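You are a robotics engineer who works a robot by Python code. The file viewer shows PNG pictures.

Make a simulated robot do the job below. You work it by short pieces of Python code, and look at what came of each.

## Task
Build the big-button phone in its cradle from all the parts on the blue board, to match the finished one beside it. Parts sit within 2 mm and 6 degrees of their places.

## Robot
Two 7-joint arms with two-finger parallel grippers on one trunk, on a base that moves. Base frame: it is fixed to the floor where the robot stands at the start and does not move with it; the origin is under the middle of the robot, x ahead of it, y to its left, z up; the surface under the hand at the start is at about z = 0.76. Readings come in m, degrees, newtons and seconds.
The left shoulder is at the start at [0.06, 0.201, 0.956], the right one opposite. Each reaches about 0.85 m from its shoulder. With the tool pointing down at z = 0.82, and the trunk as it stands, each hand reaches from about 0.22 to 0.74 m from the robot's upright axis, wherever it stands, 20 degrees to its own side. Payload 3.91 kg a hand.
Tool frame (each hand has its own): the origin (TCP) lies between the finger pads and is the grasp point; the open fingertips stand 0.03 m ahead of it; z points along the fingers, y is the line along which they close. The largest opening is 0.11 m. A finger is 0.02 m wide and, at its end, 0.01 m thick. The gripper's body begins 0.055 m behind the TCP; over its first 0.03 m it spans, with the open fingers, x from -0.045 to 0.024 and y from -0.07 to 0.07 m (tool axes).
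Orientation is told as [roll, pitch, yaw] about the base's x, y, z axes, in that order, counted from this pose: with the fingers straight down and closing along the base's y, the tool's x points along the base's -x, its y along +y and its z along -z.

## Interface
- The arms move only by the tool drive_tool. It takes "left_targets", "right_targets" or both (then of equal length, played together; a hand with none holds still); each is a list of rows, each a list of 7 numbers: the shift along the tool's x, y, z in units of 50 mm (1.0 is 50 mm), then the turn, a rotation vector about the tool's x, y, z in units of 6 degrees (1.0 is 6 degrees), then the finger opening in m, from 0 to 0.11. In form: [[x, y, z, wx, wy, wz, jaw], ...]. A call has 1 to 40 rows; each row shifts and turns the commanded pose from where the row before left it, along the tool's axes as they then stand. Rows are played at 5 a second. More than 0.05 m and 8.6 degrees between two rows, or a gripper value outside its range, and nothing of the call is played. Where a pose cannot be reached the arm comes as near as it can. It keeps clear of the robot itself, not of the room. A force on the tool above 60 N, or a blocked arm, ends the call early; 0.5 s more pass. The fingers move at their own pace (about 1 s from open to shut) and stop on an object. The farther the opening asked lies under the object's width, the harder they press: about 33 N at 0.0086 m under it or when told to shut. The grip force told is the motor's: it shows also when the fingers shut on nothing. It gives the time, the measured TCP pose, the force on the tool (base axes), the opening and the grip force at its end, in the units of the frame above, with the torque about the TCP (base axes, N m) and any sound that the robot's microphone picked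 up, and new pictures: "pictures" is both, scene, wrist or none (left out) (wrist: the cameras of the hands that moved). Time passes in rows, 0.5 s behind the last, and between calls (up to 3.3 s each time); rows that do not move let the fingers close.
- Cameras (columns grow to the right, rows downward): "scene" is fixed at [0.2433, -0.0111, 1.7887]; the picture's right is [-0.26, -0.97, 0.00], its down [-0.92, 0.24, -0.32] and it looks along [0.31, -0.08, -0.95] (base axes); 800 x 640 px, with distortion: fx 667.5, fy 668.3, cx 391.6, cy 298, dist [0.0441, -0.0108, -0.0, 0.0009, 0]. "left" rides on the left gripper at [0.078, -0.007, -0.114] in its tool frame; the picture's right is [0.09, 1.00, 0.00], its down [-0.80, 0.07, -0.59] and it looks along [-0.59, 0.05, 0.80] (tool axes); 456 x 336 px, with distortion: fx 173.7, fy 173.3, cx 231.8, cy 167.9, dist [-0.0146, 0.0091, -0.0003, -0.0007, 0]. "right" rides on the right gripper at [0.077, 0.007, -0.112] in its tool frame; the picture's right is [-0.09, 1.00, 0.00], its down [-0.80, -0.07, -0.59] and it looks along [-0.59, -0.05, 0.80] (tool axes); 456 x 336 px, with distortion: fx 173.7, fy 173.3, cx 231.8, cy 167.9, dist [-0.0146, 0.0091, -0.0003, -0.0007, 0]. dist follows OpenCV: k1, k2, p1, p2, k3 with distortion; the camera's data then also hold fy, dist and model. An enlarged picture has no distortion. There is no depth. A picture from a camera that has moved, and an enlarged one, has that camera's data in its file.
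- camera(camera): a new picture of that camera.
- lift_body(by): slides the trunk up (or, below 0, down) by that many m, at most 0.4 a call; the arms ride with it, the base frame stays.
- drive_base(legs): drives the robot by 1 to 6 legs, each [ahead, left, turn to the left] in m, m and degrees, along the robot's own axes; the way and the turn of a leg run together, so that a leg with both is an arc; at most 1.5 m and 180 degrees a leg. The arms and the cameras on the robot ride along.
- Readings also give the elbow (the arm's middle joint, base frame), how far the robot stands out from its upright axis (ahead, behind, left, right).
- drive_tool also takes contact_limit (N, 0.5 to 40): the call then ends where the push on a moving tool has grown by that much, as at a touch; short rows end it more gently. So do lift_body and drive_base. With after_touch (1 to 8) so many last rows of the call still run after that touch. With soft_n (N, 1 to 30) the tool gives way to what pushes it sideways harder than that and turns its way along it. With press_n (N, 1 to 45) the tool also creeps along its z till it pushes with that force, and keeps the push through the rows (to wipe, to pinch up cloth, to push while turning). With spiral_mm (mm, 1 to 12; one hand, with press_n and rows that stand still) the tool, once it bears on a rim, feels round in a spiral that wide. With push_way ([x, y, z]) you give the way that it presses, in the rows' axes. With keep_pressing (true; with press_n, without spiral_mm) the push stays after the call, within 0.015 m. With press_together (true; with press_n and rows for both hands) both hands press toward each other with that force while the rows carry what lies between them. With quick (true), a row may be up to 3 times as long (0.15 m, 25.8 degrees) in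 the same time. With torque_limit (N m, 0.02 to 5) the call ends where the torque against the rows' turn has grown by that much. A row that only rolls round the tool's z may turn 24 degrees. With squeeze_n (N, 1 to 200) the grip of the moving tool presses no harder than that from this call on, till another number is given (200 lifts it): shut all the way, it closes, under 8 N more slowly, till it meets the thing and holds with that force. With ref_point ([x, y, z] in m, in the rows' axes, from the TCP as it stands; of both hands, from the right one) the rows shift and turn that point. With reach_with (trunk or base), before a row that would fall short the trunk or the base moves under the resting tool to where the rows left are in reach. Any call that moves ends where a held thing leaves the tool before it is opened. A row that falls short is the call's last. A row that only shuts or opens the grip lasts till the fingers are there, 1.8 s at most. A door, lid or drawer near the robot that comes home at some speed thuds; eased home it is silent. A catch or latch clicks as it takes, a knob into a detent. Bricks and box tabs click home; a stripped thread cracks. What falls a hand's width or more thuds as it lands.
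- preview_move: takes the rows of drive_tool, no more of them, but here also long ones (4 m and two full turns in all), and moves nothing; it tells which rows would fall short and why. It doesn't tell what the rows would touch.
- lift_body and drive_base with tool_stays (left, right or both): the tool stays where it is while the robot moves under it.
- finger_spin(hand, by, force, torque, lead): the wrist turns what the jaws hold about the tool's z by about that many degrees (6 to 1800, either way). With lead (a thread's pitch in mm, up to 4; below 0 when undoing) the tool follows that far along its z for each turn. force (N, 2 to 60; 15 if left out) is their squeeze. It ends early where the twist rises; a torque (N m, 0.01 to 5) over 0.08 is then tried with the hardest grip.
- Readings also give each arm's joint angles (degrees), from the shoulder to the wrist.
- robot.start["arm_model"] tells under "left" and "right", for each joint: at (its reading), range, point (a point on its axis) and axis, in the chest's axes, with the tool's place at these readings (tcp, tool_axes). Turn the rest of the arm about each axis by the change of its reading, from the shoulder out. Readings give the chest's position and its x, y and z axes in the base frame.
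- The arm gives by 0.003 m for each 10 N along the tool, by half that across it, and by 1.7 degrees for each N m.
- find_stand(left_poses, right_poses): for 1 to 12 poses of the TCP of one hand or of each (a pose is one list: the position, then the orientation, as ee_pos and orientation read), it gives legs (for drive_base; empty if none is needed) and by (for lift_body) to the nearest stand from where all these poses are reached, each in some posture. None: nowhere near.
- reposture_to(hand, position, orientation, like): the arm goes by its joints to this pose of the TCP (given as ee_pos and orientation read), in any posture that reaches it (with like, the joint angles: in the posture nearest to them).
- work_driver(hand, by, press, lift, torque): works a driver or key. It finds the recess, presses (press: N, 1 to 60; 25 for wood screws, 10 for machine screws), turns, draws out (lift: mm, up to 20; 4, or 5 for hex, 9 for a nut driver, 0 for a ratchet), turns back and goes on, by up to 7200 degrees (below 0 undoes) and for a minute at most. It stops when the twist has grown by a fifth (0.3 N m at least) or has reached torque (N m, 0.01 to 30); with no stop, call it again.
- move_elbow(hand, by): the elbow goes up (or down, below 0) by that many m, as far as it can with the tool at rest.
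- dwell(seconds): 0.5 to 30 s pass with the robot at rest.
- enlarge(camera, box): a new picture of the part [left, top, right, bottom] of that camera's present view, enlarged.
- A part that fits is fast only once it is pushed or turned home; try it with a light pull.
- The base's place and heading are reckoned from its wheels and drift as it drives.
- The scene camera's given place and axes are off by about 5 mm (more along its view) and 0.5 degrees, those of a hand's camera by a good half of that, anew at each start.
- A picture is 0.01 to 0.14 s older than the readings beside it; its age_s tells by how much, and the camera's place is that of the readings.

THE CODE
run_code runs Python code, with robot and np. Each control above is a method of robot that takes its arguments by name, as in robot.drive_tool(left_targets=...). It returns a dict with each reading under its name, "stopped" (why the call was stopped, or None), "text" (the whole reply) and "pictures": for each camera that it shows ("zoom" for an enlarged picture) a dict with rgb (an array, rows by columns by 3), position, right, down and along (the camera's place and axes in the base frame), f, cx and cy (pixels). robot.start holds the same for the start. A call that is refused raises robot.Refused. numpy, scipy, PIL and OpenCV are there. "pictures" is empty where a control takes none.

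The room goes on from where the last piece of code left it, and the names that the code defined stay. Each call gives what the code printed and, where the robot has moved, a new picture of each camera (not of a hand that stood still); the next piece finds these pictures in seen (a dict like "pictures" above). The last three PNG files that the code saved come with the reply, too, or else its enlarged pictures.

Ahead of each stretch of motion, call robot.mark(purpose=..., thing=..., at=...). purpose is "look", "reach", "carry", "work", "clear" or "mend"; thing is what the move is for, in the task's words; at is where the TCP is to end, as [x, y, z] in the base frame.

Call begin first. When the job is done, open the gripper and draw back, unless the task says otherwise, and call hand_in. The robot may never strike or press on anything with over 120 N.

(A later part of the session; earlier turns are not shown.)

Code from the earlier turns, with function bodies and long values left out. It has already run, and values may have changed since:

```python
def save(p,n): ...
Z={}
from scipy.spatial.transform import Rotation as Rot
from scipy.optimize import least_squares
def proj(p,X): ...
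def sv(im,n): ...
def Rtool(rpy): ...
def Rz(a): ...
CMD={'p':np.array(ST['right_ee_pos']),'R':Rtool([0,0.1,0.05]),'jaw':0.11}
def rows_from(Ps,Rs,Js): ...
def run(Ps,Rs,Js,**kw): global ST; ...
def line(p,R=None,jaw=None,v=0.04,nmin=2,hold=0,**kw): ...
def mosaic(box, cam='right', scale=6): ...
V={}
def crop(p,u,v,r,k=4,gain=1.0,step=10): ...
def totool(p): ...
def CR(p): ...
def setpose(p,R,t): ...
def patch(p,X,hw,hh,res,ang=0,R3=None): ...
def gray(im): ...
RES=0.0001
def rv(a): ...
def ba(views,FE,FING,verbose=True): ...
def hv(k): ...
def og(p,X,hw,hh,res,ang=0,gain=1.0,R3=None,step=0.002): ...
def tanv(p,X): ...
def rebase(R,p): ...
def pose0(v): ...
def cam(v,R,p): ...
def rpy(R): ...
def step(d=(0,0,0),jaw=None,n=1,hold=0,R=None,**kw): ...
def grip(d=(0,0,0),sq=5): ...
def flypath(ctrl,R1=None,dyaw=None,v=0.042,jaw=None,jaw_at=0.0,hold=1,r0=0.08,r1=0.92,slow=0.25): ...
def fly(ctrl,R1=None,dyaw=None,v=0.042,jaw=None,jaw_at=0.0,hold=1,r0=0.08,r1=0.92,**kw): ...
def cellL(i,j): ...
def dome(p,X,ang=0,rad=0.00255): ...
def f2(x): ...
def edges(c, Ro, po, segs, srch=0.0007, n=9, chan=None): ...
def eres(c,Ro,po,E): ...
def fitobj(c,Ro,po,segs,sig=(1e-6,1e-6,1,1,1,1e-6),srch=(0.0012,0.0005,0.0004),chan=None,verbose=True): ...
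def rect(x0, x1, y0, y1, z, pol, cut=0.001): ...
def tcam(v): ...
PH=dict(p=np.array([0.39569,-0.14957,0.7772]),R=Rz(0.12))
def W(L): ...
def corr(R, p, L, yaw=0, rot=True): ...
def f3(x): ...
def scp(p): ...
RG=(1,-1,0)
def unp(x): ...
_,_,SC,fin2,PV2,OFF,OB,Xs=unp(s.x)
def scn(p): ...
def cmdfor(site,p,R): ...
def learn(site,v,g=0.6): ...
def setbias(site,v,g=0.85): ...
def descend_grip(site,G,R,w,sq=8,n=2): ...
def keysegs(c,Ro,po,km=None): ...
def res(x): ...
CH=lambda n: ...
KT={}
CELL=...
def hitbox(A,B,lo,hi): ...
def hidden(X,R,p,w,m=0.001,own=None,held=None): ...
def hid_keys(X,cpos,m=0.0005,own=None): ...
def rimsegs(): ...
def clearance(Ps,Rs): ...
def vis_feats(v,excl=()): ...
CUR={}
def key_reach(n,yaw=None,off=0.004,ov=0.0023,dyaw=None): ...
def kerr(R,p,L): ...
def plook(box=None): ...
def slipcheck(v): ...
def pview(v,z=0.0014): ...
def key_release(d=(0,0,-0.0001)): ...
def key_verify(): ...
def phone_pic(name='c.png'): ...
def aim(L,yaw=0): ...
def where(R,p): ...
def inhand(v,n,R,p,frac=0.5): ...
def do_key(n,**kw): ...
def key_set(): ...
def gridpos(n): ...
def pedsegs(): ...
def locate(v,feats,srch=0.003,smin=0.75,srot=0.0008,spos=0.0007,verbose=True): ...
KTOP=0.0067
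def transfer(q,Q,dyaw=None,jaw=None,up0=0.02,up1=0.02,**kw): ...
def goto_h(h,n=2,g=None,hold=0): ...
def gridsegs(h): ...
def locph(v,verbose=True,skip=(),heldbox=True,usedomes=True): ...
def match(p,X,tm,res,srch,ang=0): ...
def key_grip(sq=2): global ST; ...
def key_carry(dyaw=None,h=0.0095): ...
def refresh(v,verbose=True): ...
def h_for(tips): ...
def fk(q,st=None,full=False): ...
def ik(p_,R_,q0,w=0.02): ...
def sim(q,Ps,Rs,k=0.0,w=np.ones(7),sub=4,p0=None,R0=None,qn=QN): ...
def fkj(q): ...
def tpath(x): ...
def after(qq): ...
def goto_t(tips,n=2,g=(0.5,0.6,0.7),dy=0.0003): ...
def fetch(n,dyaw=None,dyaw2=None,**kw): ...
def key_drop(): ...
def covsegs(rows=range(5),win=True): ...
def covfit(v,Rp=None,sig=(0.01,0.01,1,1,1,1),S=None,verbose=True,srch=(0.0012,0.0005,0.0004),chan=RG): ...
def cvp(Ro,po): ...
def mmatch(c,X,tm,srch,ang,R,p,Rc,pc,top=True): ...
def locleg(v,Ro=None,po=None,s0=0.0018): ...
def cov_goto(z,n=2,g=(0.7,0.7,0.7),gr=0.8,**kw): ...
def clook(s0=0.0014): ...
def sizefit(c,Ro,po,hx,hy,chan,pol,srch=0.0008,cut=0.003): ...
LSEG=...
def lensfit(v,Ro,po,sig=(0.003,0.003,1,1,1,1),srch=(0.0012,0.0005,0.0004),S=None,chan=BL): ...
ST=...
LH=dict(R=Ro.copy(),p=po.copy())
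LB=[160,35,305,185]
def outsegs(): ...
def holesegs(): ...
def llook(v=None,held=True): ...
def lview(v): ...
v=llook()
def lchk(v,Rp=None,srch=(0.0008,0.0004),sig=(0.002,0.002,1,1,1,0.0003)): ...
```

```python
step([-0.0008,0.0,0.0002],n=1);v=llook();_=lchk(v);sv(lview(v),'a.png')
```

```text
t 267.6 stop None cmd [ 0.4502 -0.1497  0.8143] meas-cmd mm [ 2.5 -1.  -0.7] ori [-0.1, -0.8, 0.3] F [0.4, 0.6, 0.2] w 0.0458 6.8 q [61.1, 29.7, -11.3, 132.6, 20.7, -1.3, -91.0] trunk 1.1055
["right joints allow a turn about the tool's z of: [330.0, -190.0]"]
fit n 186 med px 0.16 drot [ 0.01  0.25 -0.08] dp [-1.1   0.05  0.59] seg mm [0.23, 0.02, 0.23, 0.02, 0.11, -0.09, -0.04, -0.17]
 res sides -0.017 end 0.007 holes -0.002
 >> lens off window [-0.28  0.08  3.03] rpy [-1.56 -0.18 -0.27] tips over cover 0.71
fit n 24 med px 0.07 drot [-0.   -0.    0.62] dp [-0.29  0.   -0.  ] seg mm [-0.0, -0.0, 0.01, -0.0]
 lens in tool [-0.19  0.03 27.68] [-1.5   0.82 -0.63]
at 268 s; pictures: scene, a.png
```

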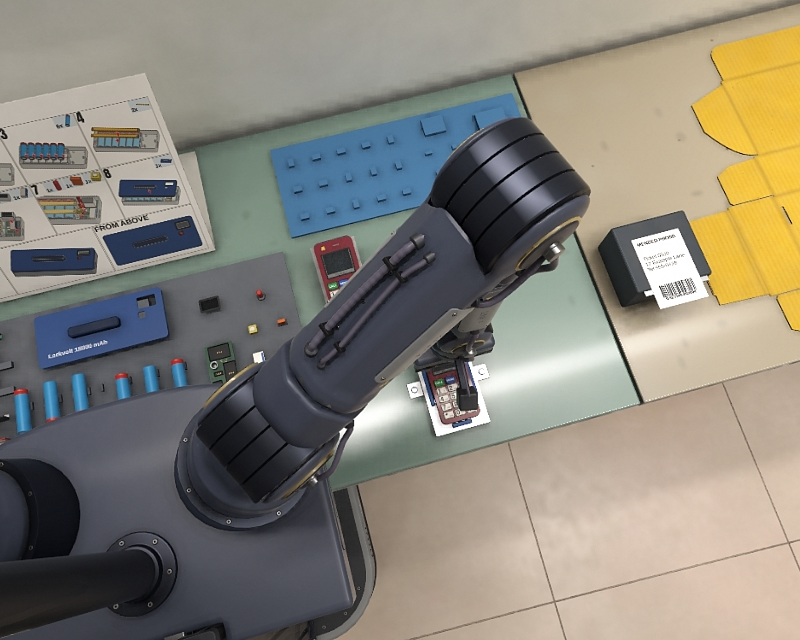

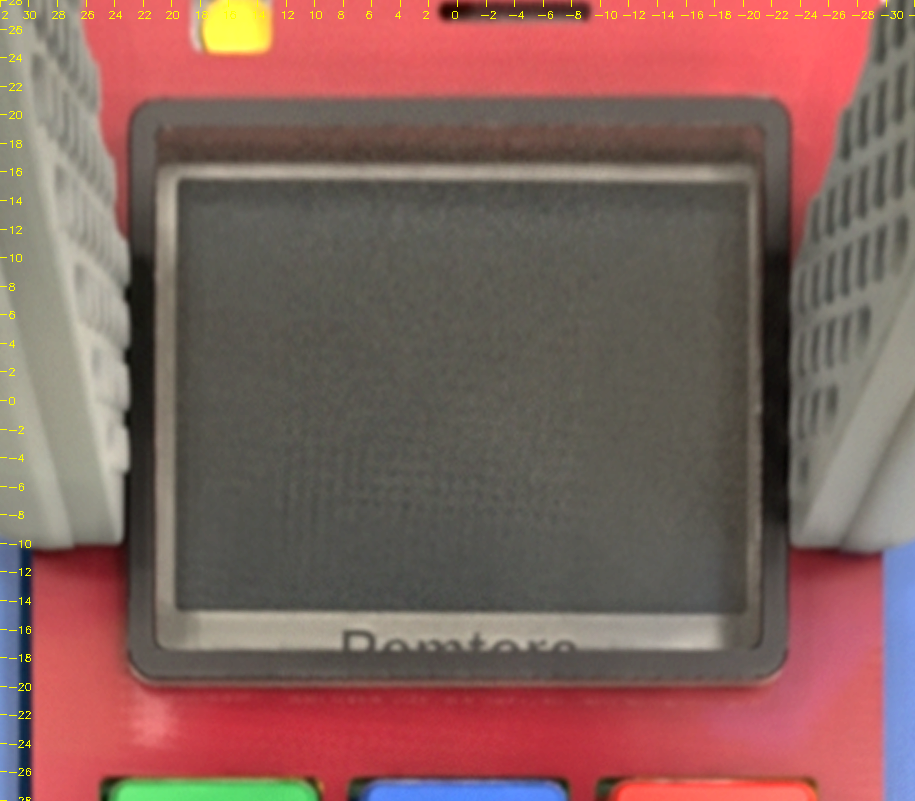

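```python
step([0.0002,0.0,-0.0003],jaw=0.052,n=1);v=llook(held=False)
Rc,pc=CUR['Rc'],CUR['pc']
def lfree(v):
    Rc,pc=CUR['Rc'],CUR['pc']
    S=[s for i,s in enumerate(LSEG) if i<3]+[((-0.0203,0.020,0),(-0.0203,-0.020,0),-1)]
    for z in(0.0012,):
        print('apparent on plane z=%.1f'%(z*1000));sizefit(tcam(v),Rc,pc+Rc@[0.05625,0,z],0.0199,0.02289,RG,-1,0.0012)
    print('tips over cover %.2f'%CUR['tips'],'tcp in cover',(Rc.T@(-pc)*1000).round(2))
lfree(v);sv(lview(v),'a.png')
```

```text
t 268.4 stop None cmd [ 0.4504 -0.1497  0.814 ] meas-cmd mm [-0.1 -0.9 -1. ] ori [-0.1, -0.7, 0.3] F [0.6, -0.9, 0.0] w 0.0527 0.0 q [61.0, 29.7, -11.6, 132.6, 20.6, -1.1, -91.1] trunk 1.1055
["right joints allow a turn about the tool's z of: [330.0, -190.0]"]
fit n 176 med px 0.15 drot [-0.01  0.15 -0.38] dp [0.58 0.68 0.7 ] seg mm [0.01, 0.19, 0.01, 0.2, -0.05, 0.13, -0.23, -0.0]
 res sides -0.015 end 0.008 holes -0.006
apparent on plane z=1.2
x -20.70..19.99 (40.68, c -0.36) y -23.13..22.87 (46.00, c -0.13) sd [0.06 0.11 0.09 0.1 ]
tips over cover 0.92 tcp in cover [55.11 -0.51 30.92]
at 268 s; pictures: scene, right, a.png
```

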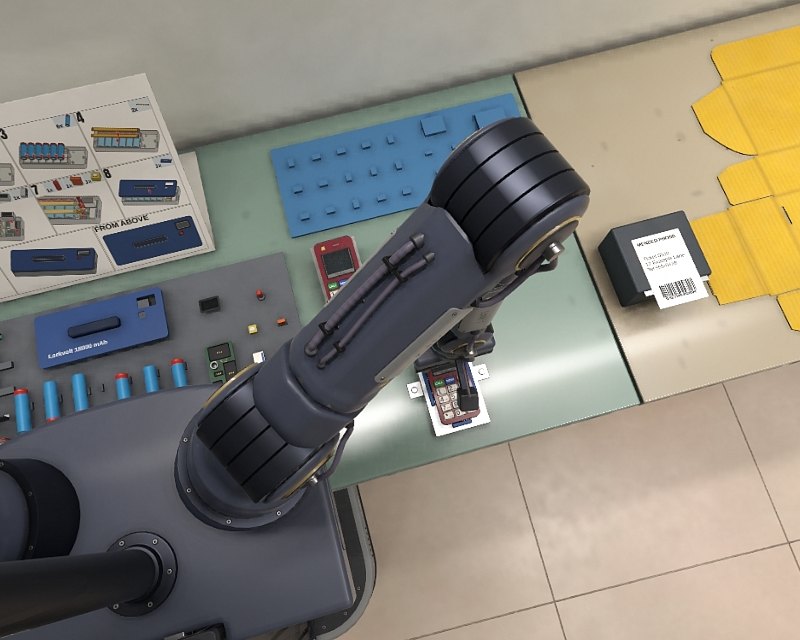

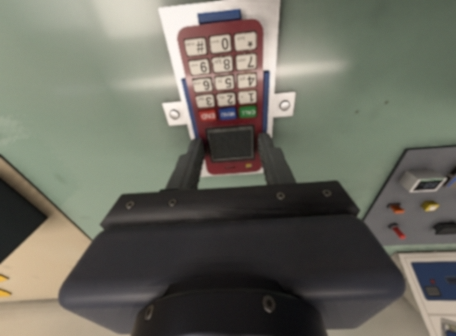

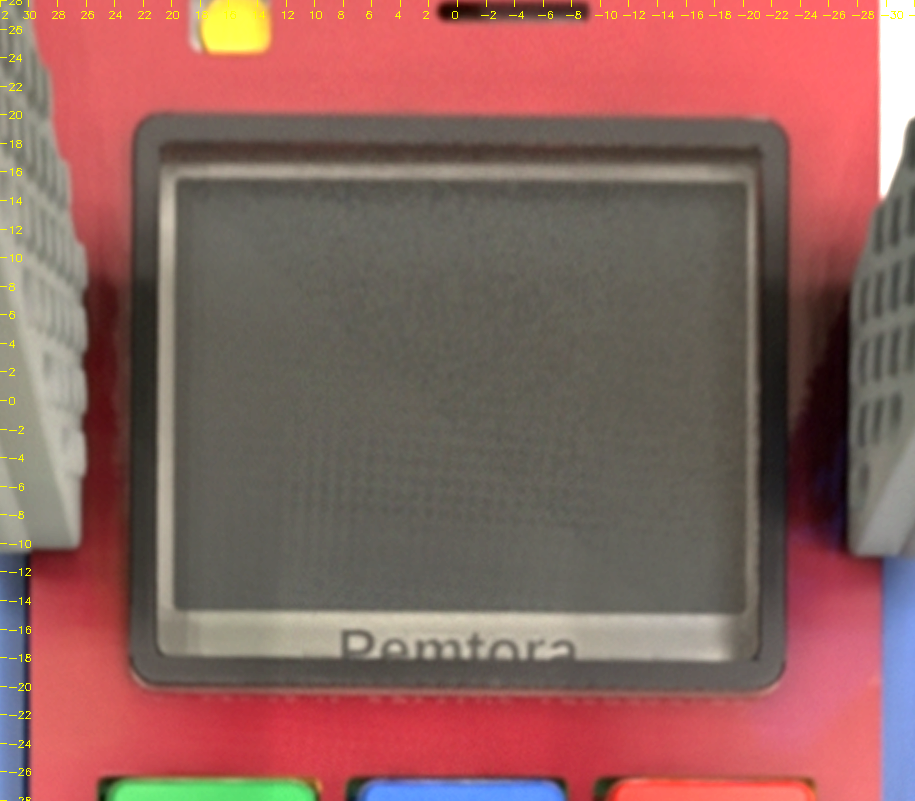

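```python
robot.mark(purpose='work',thing='the lens',at=(CMD['p']+[0.0005,0.0005,0]).tolist())
p=CMD['p'].copy();Q=Rtool([0.1,0.2,0.1])
run([p+[0.0003,0.0002,0.0035],p+[0.0005,0.0004,0.0042],p+[0.0005,0.0004,0.0042]],[CMD['R'],Q,Q],[0.052,0.028,0.028])
if ST['right_width']<0.034:
    r=step([0,0,-0.0068],n=4,hold=1)
    v=llook(held=False);lfree(v);sv(lview(v),'a.png')
```

```text
t 270.4 stop None cmd [ 0.4509 -0.1493  0.8182] meas-cmd mm [ 1.9 -0.7  0.1] ori [0.1, 0.3, 0.4] F [0.1, 0.5, 0.9] w 0.0316 0.1 q [56.7, 29.1, -15.4, 132.5, 21.1, 0.6, -90.3] trunk 1.1055
["right joints allow a turn about the tool's z of: [360.0, -260.0]"]
t 271.5 stop None cmd [ 0.4509 -0.1493  0.8114] meas-cmd mm [-0.6 -0.6  2.6] ori [0.0, 0.3, 0.3] F [-0.9, -0.7, 9.1] w 0.0285 0.1 q [57.8, 30.0, -14.3, 132.3, 20.9, -0.5, -90.3] trunk 1.1056
["right joints allow a turn about the tool's z of: [330.0, -190.0]", 'heard: snap']
fit n 186 med px 0.22 drot [ 0.    0.2  -0.32] dp [0.81 1.13 0.22] seg mm [0.01, 0.06, 0.03, 0.05, 0.01, 0.04, -0.25, -0.02]
 res sides -0.036 end 0.022 holes -0.0
apparent on plane z=1.2
x -20.50..20.08 (40.58, c -0.21) y -22.85..23.14 (45.99, c 0.14) sd [0.01 0.09 0.01 0.1 ]
tips over cover 1.69 tcp in cover [55.62 -0.28 31.69]
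at 272 s; pictures: scene, right, a.png
```

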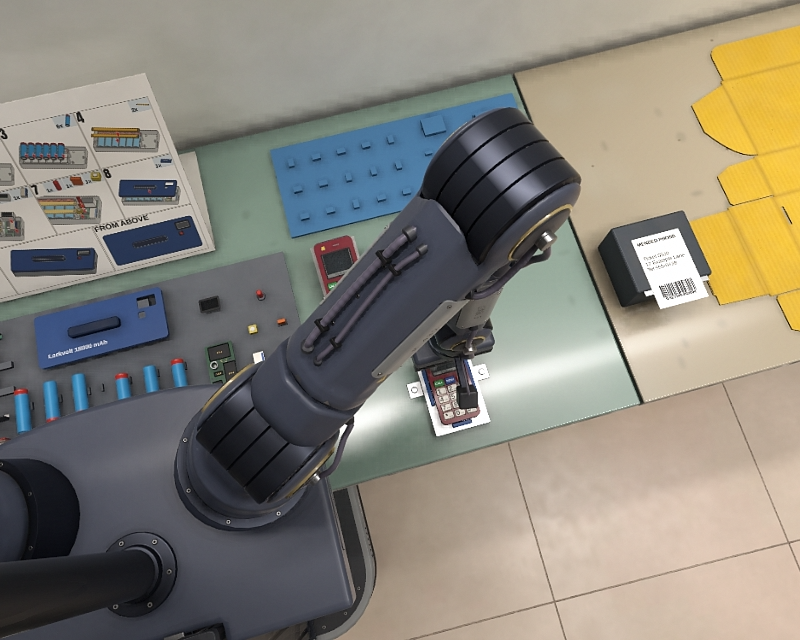

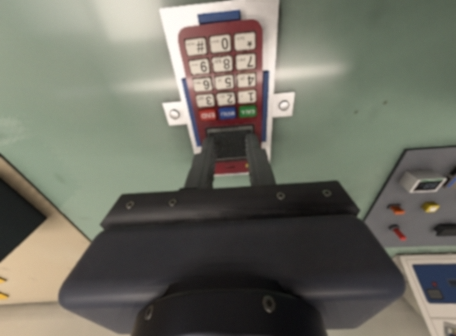

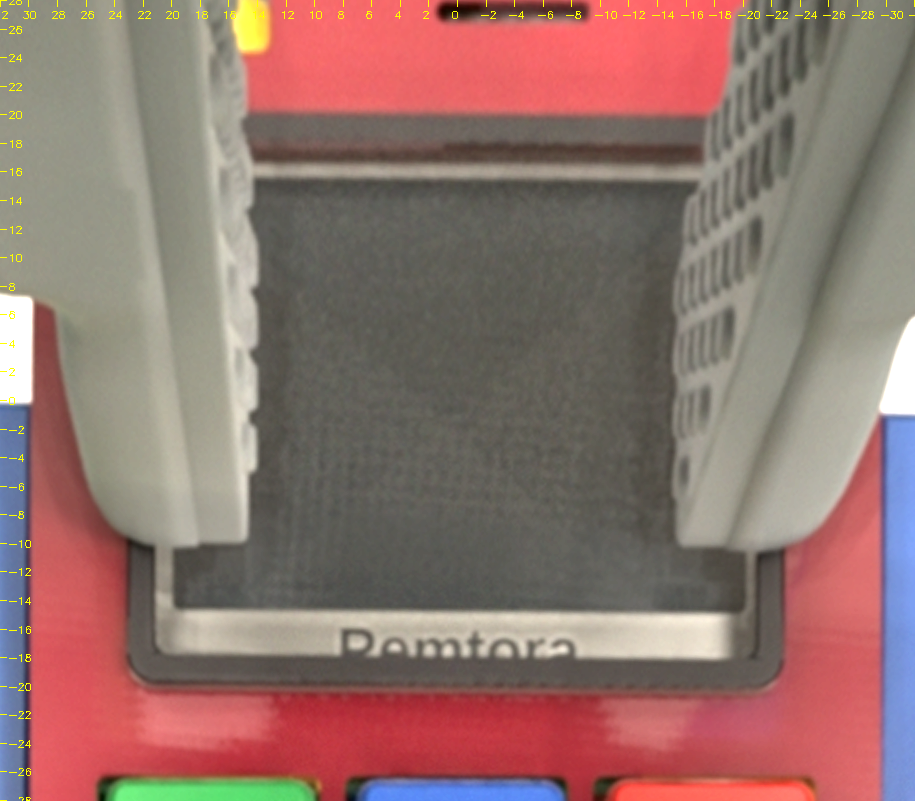

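```python
zs_=robot.enlarge(camera='scene',box=[295,232,395,332])['pictures']['zoom'];cS=setpose(zs_,*SC);save(zs_,'b.png')
c0=setpose(Z['smp'],*SC)
uv={'CALL':(323,351),'END':(460,310),'*':(378,543),'#':(514,503),'5':(419,428)}
Xo=np.array([cellL(*CELL[n])+[0,0,0.0015] for n in uv]+[[0.0745,0.0212,0],[0.0745,-0.0212,0]]);U=np.array(list(uv.values())+[(252,160),(422,112)],float)
best=None
for pitch in(-10,-30,-50):
    s=least_squares(lambda x:(proj(c0,Xo@rv(np.array([0,x[0],0])).T@Rz(x[1]).T+x[2:])-U).ravel(),[np.radians(pitch),0,0.57,-0.025,0.80],x_scale=[0.1,1,.01,.01,.01])
    print(np.degrees(s.x[0]).round(1),s.x[1:].round(4),np.abs(s.fun).max().round(1))
    if s.x[0]<0 and (best is None or s.cost<best.cost): best=s
x=best.x;Rs_,ps_=Rz(x[1])@rv(np.array([0,x[0],0])),x[2:]
SO=outsegs()+[((-0.03671,y0+0.008,0),(-0.03671,y0,0),1) for y0 in np.arange(-0.02,0.019,0.008)]
Rs_,ps_=fitobj(c0,Rs_,ps_,SO,sig=(0.002,0.1,0.1,1,1,1),srch=(0.002,0.0008,0.0005),chan=RG)
print(ps_,Rot.from_matrix(Rs_).as_euler('xyz',degrees=True));o=Rs_.T@(c0['position']-ps_);print('view tan',o[:2]/o[2])
sv(og(c0,ps_+Rs_@[0.028,0,0],0.04,0.075,0.00015,gain=1.2,R3=Rs_,step=0.005),'a.png')
```

```text
-30.9 [ 1.8109  0.5806 -0.033   0.8021] 1.2
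-30.9 [ 1.8109  0.5806 -0.033   0.8021] 1.2
-30.9 [ 1.8109  0.5806 -0.033   0.8021] 1.2
fit n 190 med px 0.04 drot [0.04 1.54 0.07] dp [ 1.32 -0.02 -3.79] seg mm [0.02, 0.01, 0.01, 0.02, -0.0, 0.02, 0.01, 0.01]
[ 0.5819 -0.0331  0.7984] [  0.0969 -29.3827   1.8307]
view tan [0.1862 0.0334]
at 272 s; pictures: b.png, a.png
```

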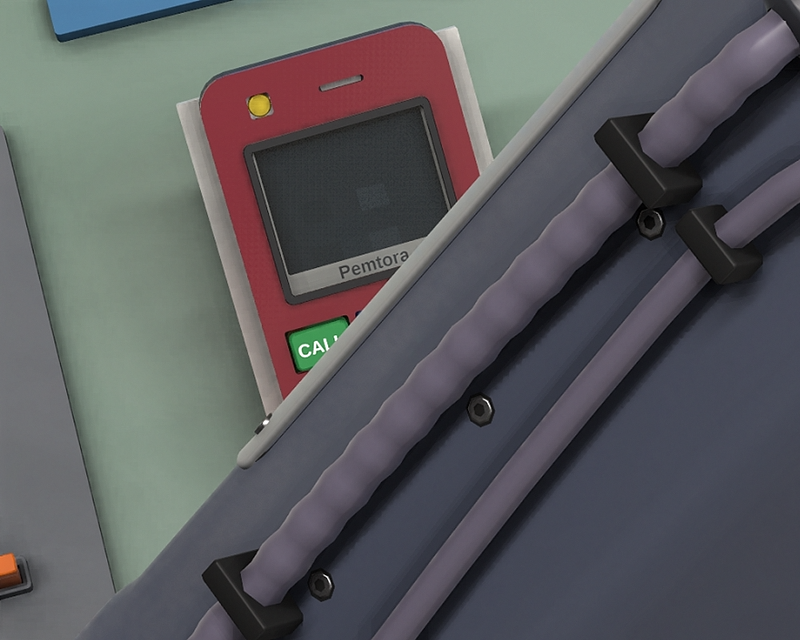

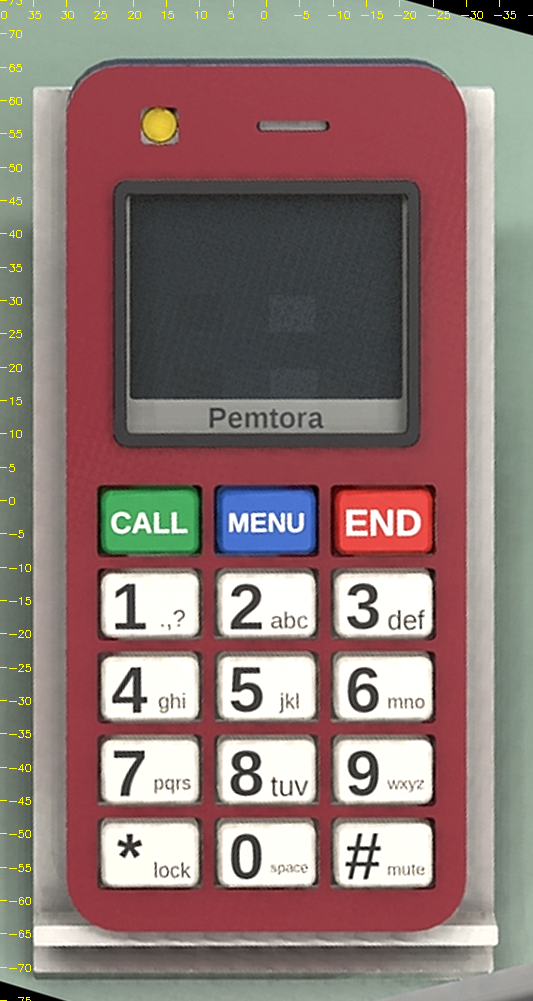

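```python
def legoff(c,Rc,pc,z):
    cl=setpose(c,Rc.T@np.array([c['right'],c['down'],c['along']]).T,Rc.T@(c['position']-pc));out={}
    for n,ij in CELL.items():
        P=np.array(cellL(*ij))+[0,0,z];uv,s_,Y=match(cl,P,KT[n]['tm'],RES,0.0012,0)
        if Y is not None and s_>0.75: out[n]=(P,Y,cl['position'])
    return out
o=legoff(c0,Rs_,ps_,0.0);D=np.array([(Y-P)[:2] for P,Y,_ in o.values()])*1000;print('sample',len(o),D.mean(0).round(3),D.std(0).round(3),'protrusion ~',(-D[:,0].mean()/0.186).round(2))
v=V['lph'];o=legoff(tcam(v),CUR['Rc'],CUR['pc'],0.0012)
for n,(P,Y,cp) in o.items(): print(n,((Y-P)*1000)[:2].round(2),((P-cp)[:2]/(cp-P)[2]).round(2),end=' | ')
A=[];b=[]
for n,(P,Y,cp) in o.items():
    tn_=(P-cp)[:2]/(cp-P)[2];A+=[[1,0,tn_[0],-P[1]*10],[0,1,tn_[1],P[0]*10]];b+=list((Y-P)[:2]*1000)
s=np.linalg.lstsq(np.array(A),np.array(b),rcond=None)[0];print('\nmine: offset',s[:2].round(2),'protrusion',round(1.2+s[2],2))
print('cover pitch/roll by readings',Rot.from_matrix(pose0(v)[0]@CUR['Rc']).as_euler('xyz',degrees=True).round(2))
```

```text
sample 15 [-0.411 -0.068] [0.033 0.042] protrusion ~ 2.21
CALL [ 0.31 -0.3 ] [0.34 0.06] | MENU [ 0.11 -0.27] [ 0.34 -0.05] | END [ 0.16 -0.28] [ 0.34 -0.17] | 1 [ 0.2  -0.04] [0.26 0.06] | 2 [ 0.39 -0.19] [ 0.26 -0.05] | 3 [ 0.11 -0.21] [ 0.26 -0.17] | 4 [0.27 0.08] [0.18 0.06] | 5 [ 0.08 -0.11] [ 0.18 -0.05] | 6 [ 0.25 -0.12] [ 0.18 -0.17] | 7 [0.18 0.09] [0.09 0.06] | 8 [-0.01 -0.03] [ 0.09 -0.05] | 9 [ 0.13 -0.02] [ 0.09 -0.17] | 0 [0.04 0.1 ] [ 0.01 -0.05] | # [0.16 0.03] [ 0.01 -0.17] | 
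mine: offset [ 0.11 -0.06] protrusion 1.56
cover pitch/roll by readings [-0.    0.2   0.77]
at 272 s; pictures: none, as the robot has not moved
```

```python
v=V['lph'];R=pose0(v)[0];Rw=R@CUR['Rc'];cur=CUR['Rc'].T@(-CUR['pc'])
D=Rw@(np.array([-0.014,0,0.0348])-cur)+[0,0,0.0036];p=CMD['p'].copy();goal=p+D;print(goal)
robot.mark(purpose='work',thing='the front cover',at=(goal-[0,0,0.005]).tolist())
Q=Rz(0.4)@CMD['R']
Ps,Rs,Js=flypath([p+[0,0,0.016],goal+[0,0,0.012],goal],Q,v=0.025,jaw=0.053,jaw_at=0.2,hold=0)
print(len(Ps),np.round(np.array(Ps)-p,4),sim(ST['right_joint angles'],Ps,Rs)[-1].round(0))
run(Ps,Rs,Js)
v=V['lph']=mosaic([160,75,305,190]);save(v,'a.png')
R,p_=pose0(v);R=Rz(-0.9)@R;p_=p_+[-0.0003,0.0007,-0.0003]
Rc,pc,S=covfit(v,(R.T@PH['R'],R.T@(W([0,0,0.0049])-p_)),sig=(0.0005,0.0005,1,1,1,1),S=[s for s in SO if s[0][0]<0.055]+holesegs(),srch=(0.0018,0.0006,0.0004))
print('tcp in cover',(Rc.T@(-pc)*1000).round(2),Rot.from_matrix(Rtool([0,0,0])@Rc).as_euler('xyz',degrees=True).round(2))
```

```text
[ 0.3813 -0.1499  0.8183]
5 [[-0.0049 -0.      0.0068]
 [-0.0238 -0.0002  0.0127]
 [-0.0437 -0.0004  0.0143]
 [-0.0634 -0.0006  0.0121]
 [-0.0696 -0.0007  0.0069]] [ 82.  27.  -3. 135.  13.  -2. -98.]
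t 272.9 stop None cmd [ 0.3813 -0.1499  0.8183] meas-cmd mm [ 0.3  0.2 -0.7] ori [0.1, 0.3, 0.4] F [0.3, 0.3, 0.4] w 0.0534 0.0 q [83.1, 27.2, -2.9, 135.4, 11.0, -2.6, -96.7] trunk 1.1055
["right joints allow a turn about the tool's z of: [350.0, -170.0]"]
fit n 112 med px 0.12 drot [0. 0. 0.] dp [-0.28  0.45 -0.2 ] seg mm [-0.01, -0.13, -0.01, 0.03, 0.02, 0.02, 0.01, 0.02]
tcp in cover [-13.99  -0.01  35.42] [-0.04 -0.34  0.36]
at 273 s; pictures: scene, right, a.png
```

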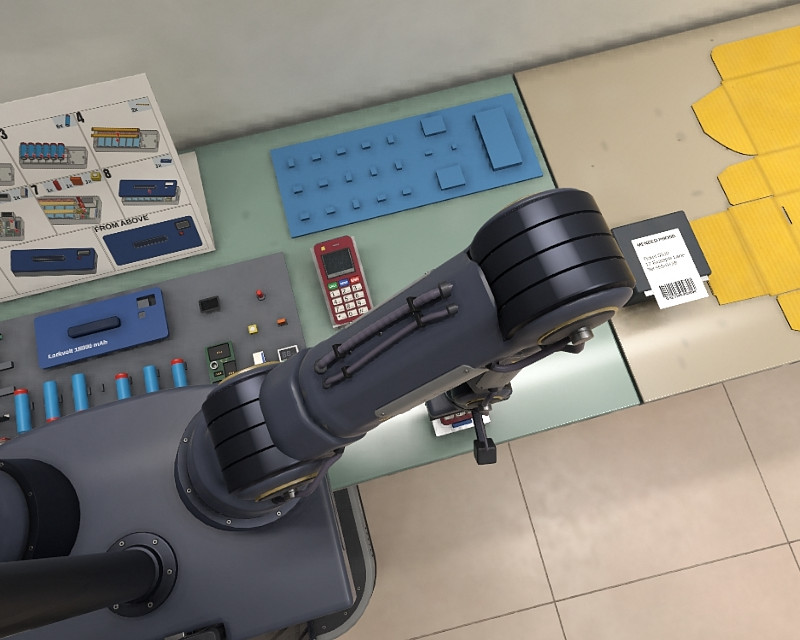

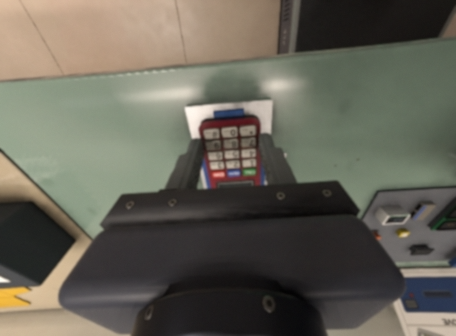

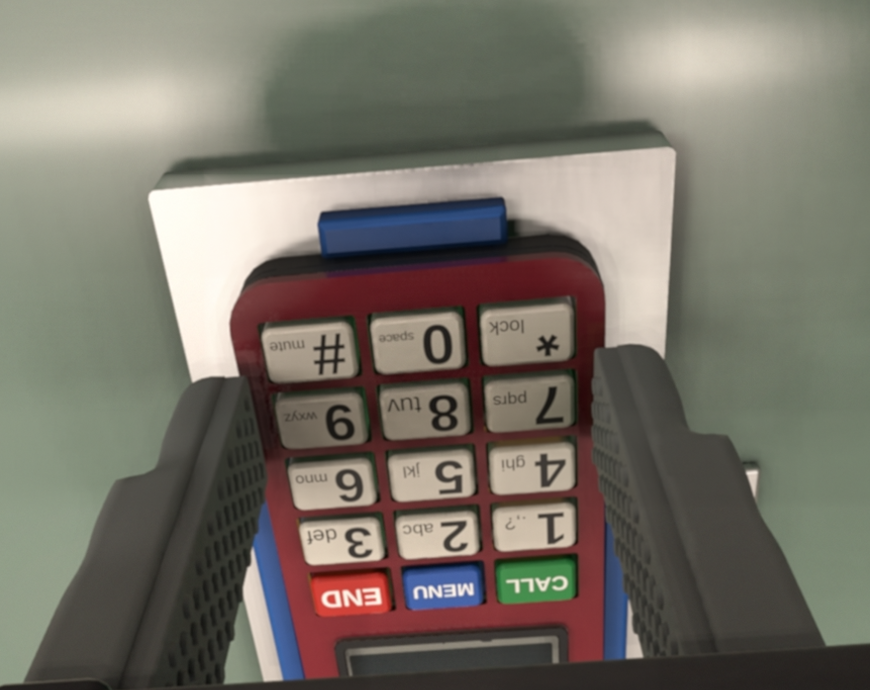

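```python
V['pre']=V['lph'];pre=(Rc,pc)
def protr(v,Rc,pc):
    o=legoff(tcam(v),Rc,pc,0.0016);A=[];b=[]
    for n,(P,Y,cp) in o.items():
        tn_=(P-cp)[:2]/(cp-P)[2];A+=[[1,0,tn_[0],-P[1]*10],[0,1,tn_[1],P[0]*10]];b+=list((Y-P)[:2]*1000)
    s=np.linalg.lstsq(np.array(A),np.array(b),rcond=None)[0];print(len(o),'offset',s[:2].round(2),'protrusion',round(1.6+s[2],2),'mean dx',np.mean(b[::2]).round(3))
protr(V['pre'],*pre)
line(CMD['p']+[0,0,-0.0094],nmin=5,hold=1)
v=V['post']=mosaic([160,75,305,190]);save(v,'a.png')
Rc,pc,S=covfit(v,(Rc,pc-[0,0,0.0047]),sig=(0.001,0.001,1,1,1,1),S=[s for s in SO if s[0][0]<0.055]+holesegs(),srch=(0.0018,0.0006,0.0004))
print('tcp in cover',(Rc.T@(-pc)*1000).round(2));protr(v,Rc,pc)
```

```text
15 offset [ 0.42 -0.12] protrusion 1.25 mean dx 0.208
t 274.4 stop None cmd [ 0.3813 -0.1499  0.8089] meas-cmd mm [-2.1 -0.4  4.3] ori [-0.1, 0.1, 0.5] F [-0.5, -1.5, 14.6] w 0.0537 0.1 q [83.9, 28.5, -2.0, 134.9, 10.5, -3.6, -96.6] trunk 1.106
["right joints allow a turn about the tool's z of: [340.0, -170.0]"]
fit n 107 med px 0.09 drot [ 0.01 -0.02  0.1 ] dp [ 0.04  0.36 -0.21] seg mm [0.0, -0.01, 0.01, 0.01, 0.0, 0.0, 0.03, -0.0]
tcp in cover [-13.97  -0.4   30.51]
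15 offset [ 0.47 -0.1 ] protrusion 1.28 mean dx 0.262
at 274 s; pictures: scene, right, a.png
```

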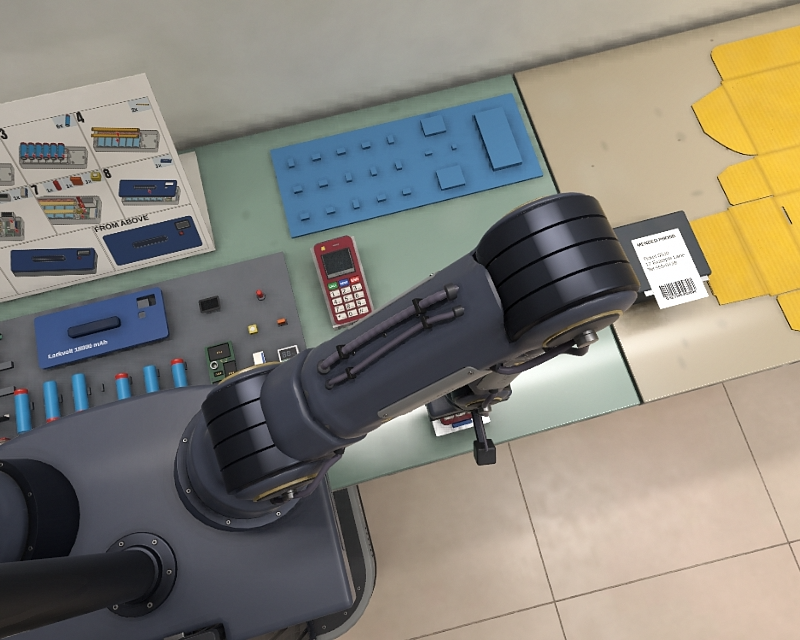

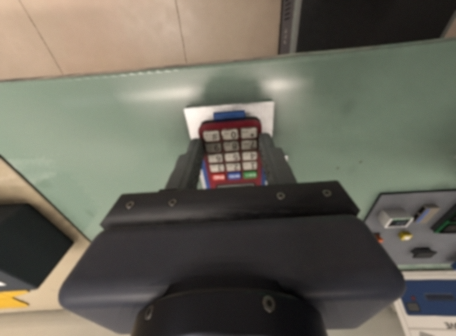

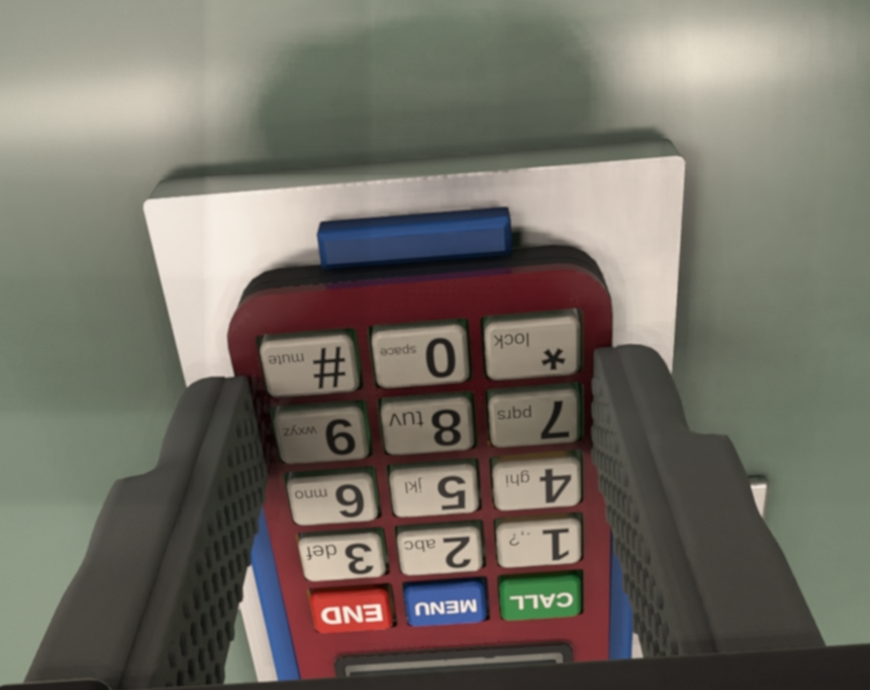

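```python
p=CMD['p'].copy();goal=p+[0.03,0,0.125]
robot.mark(purpose='clear',thing='the phone',at=goal.tolist())
Ps,Rs,Js=flypath([p+[0,0,0.04],p+[0.005,0,0.08],goal],None,v=0.03,jaw=0.08,jaw_at=0.2,hold=1)
print(robot.preview_move(right_targets=rows_from(Ps,Rs,Js))['text'],sim(ST['right_joint angles'],Ps,Rs)[-1].round(0))
run(Ps,Rs,Js)
v=V['fin']=mosaic([190,35,270,150]);R,p_=pose0(v);R=Rz(-0.9)@R
Rc,pc=fitobj(tcam(v),R.T@PH['R'],R.T@(W([0,0,0.0049])-p_),SO,sig=(0.002,0.002,1,1,1,1),srch=(0.003,0.001,0.0006),chan=RG)
sv(np.hstack([og(tcam(v),pc+Rc@[0.028,0,0.001],0.042,0.075,0.00015,gain=1.4,R3=Rc,step=0.005),og(c0,ps_+Rs_@[0.028,0,0.001],0.042,0.075,0.00015,gain=1.2,R3=Rs_,step=0.005)]),'a.png')
save(robot.enlarge(camera='scene',box=[260,80,560,320])['pictures']['zoom'],'b.png')
```

```text
every row is in reach [ 48.   0. -28. 136. -12.  24. -67.]
t 276.0 stop None cmd [ 0.4113 -0.1499  0.9339] meas-cmd mm [-1.5 -0.5 -1.3] ori [-0.1, 0.2, 0.6] F [-0.2, 0.3, 0.2] w 0.0804 0.0 q [43.9, -0.5, -32.9, 137.0, -12.1, 24.2, -67.1] trunk 1.1043
["right joints allow a turn about the tool's z of: [240.0, -100.0]"]
fit n 164 med px 0.36 drot [0.03 2.85 0.08] dp [ 0.86 -0.08 -2.58] seg mm [0.46, 0.41, 0.45, 0.42, 0.35, 0.31, 0.04, 0.04]
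at 276 s; pictures: scene, right, a.png, b.png
```

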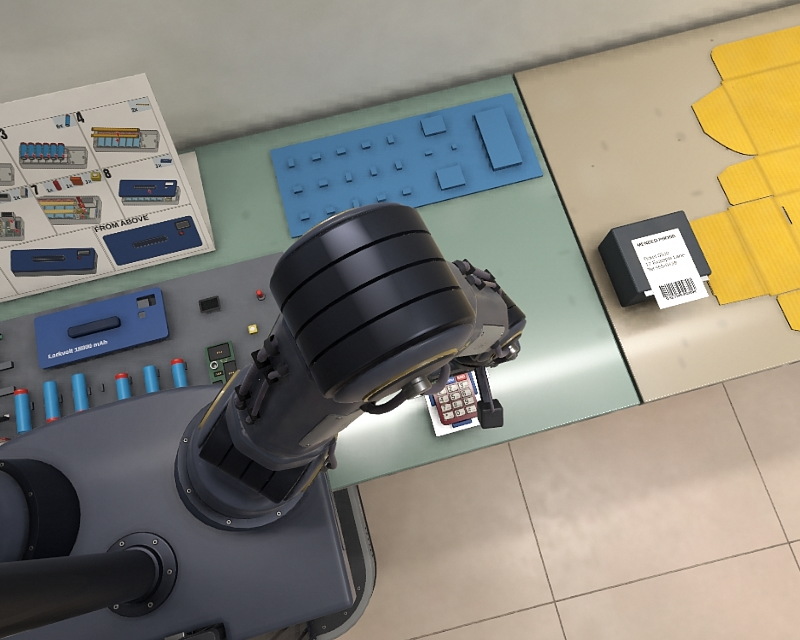

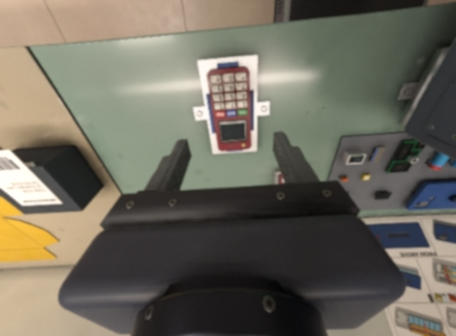

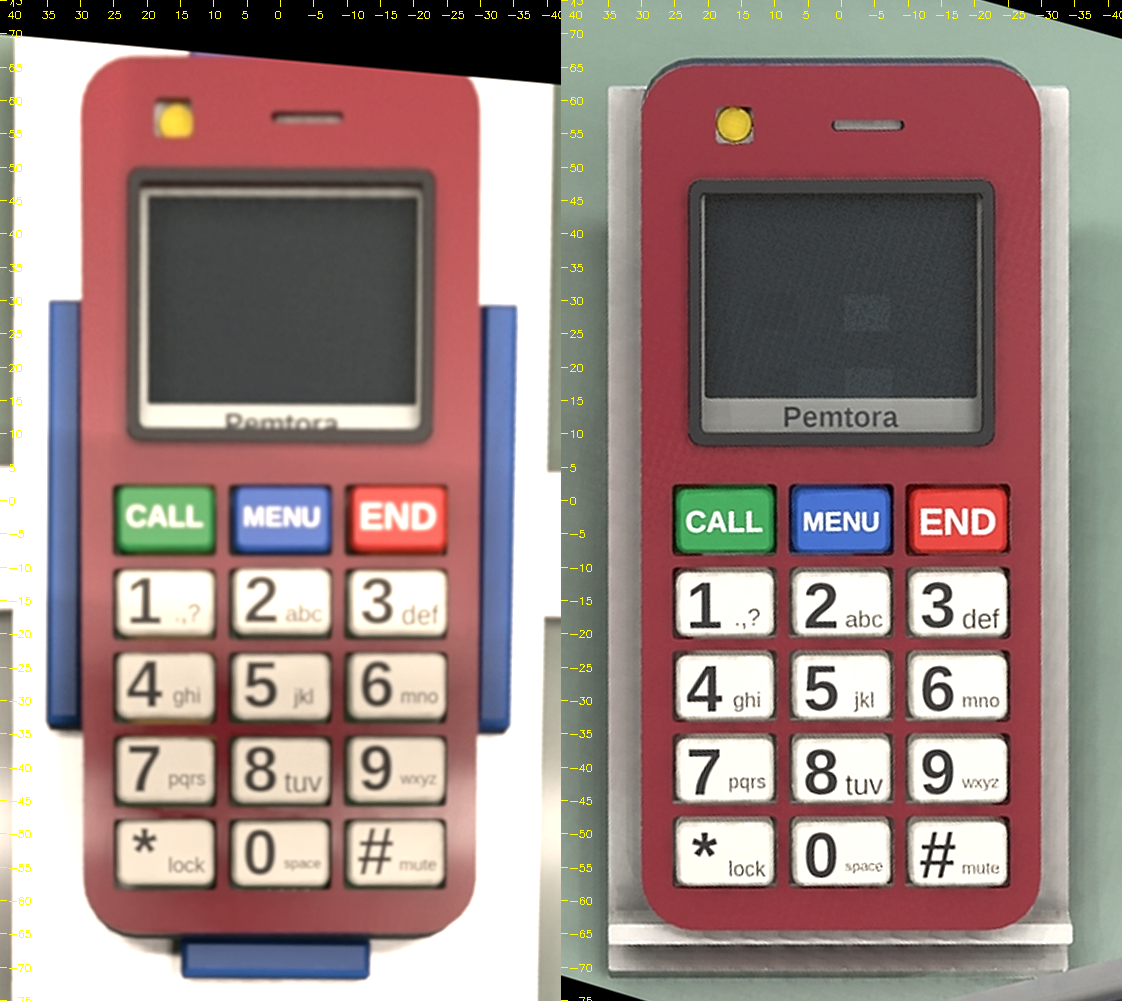

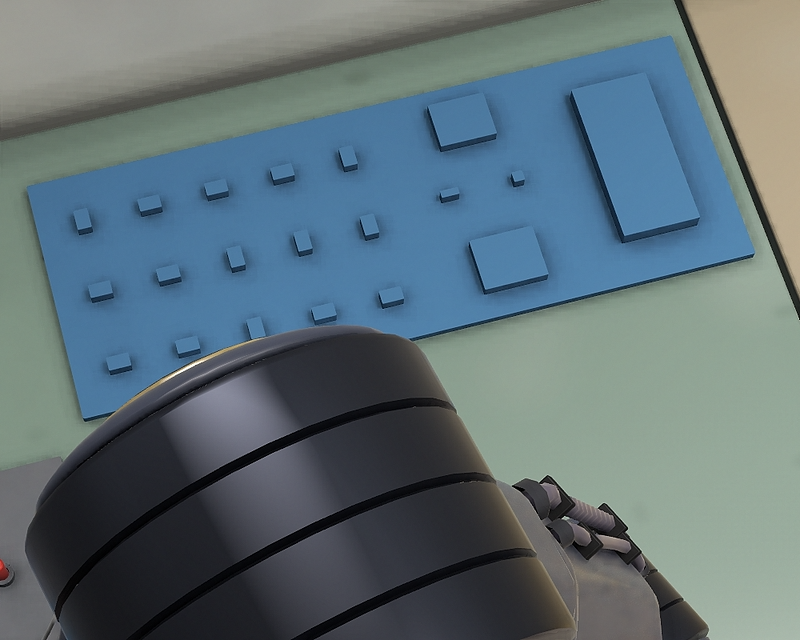

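```python
v=V['fin']=mosaic([190,50,275,165]);save(v,'b.png');R,p_=pose0(v);c=cam(v,R,p_)
X=[];Y_=[]
for n,ij in CELL.items():
    P=W(cellL(*ij)+[0,0,KTOP]);uv,s_,Y=match(c,P,KT[n]['tm'],RES,0.003,0.6)
    if Y is not None and s_>0.6: X.append(np.array(cellL(*ij))+[0,0,KTOP]);Y_.append(uv)
X=np.array(X);Y_=np.array(Y_)
s=least_squares(lambda x:(proj(c,X@Rz(x[0]).T+PH['p']+x[1:])-Y_).ravel(),[0.6,0,0,0],x_scale=[1,1e-3,1e-3,1e-3])
print(len(X),'level-plane fit: yaw %.2f'%s.x[0],'shift mm',(s.x[1:]*1000).round(2),'rms px %.2f'%np.sqrt((s.fun**2).mean()))
Rf,pf=Rz(s.x[0]),PH['p']+s.x[1:]
print('lens');sizefit(c,Rf,pf+Rf@[0.05625,0,0.006],0.0199,0.02289,RG,-1,0.0012)
print('cover');sizefit(c,Rf,pf+Rf@[0.02825,0,0.0048],0.065,0.03,RG,1,0.0012,cut=0.012)
```

```text
15 level-plane fit: yaw 0.47 shift mm [-0.02 -0.51  0.  ] rms px 0.34
lens
x -20.23..20.10 (40.33, c -0.06) y -22.63..23.36 (45.99, c 0.37) sd [0.03 0.03 0.06 0.07]
cover
x -65.26..65.18 (130.44, c -0.04) y -29.97..30.44 (60.41, c 0.23) sd [0.3  0.13 0.21 0.06]
at 276 s; pictures: b.png
```

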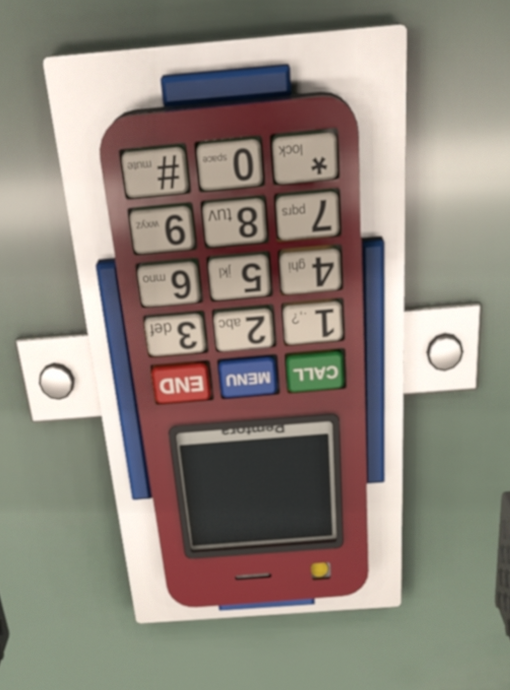

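Request:
hand_in()

```text
Handed in.
```

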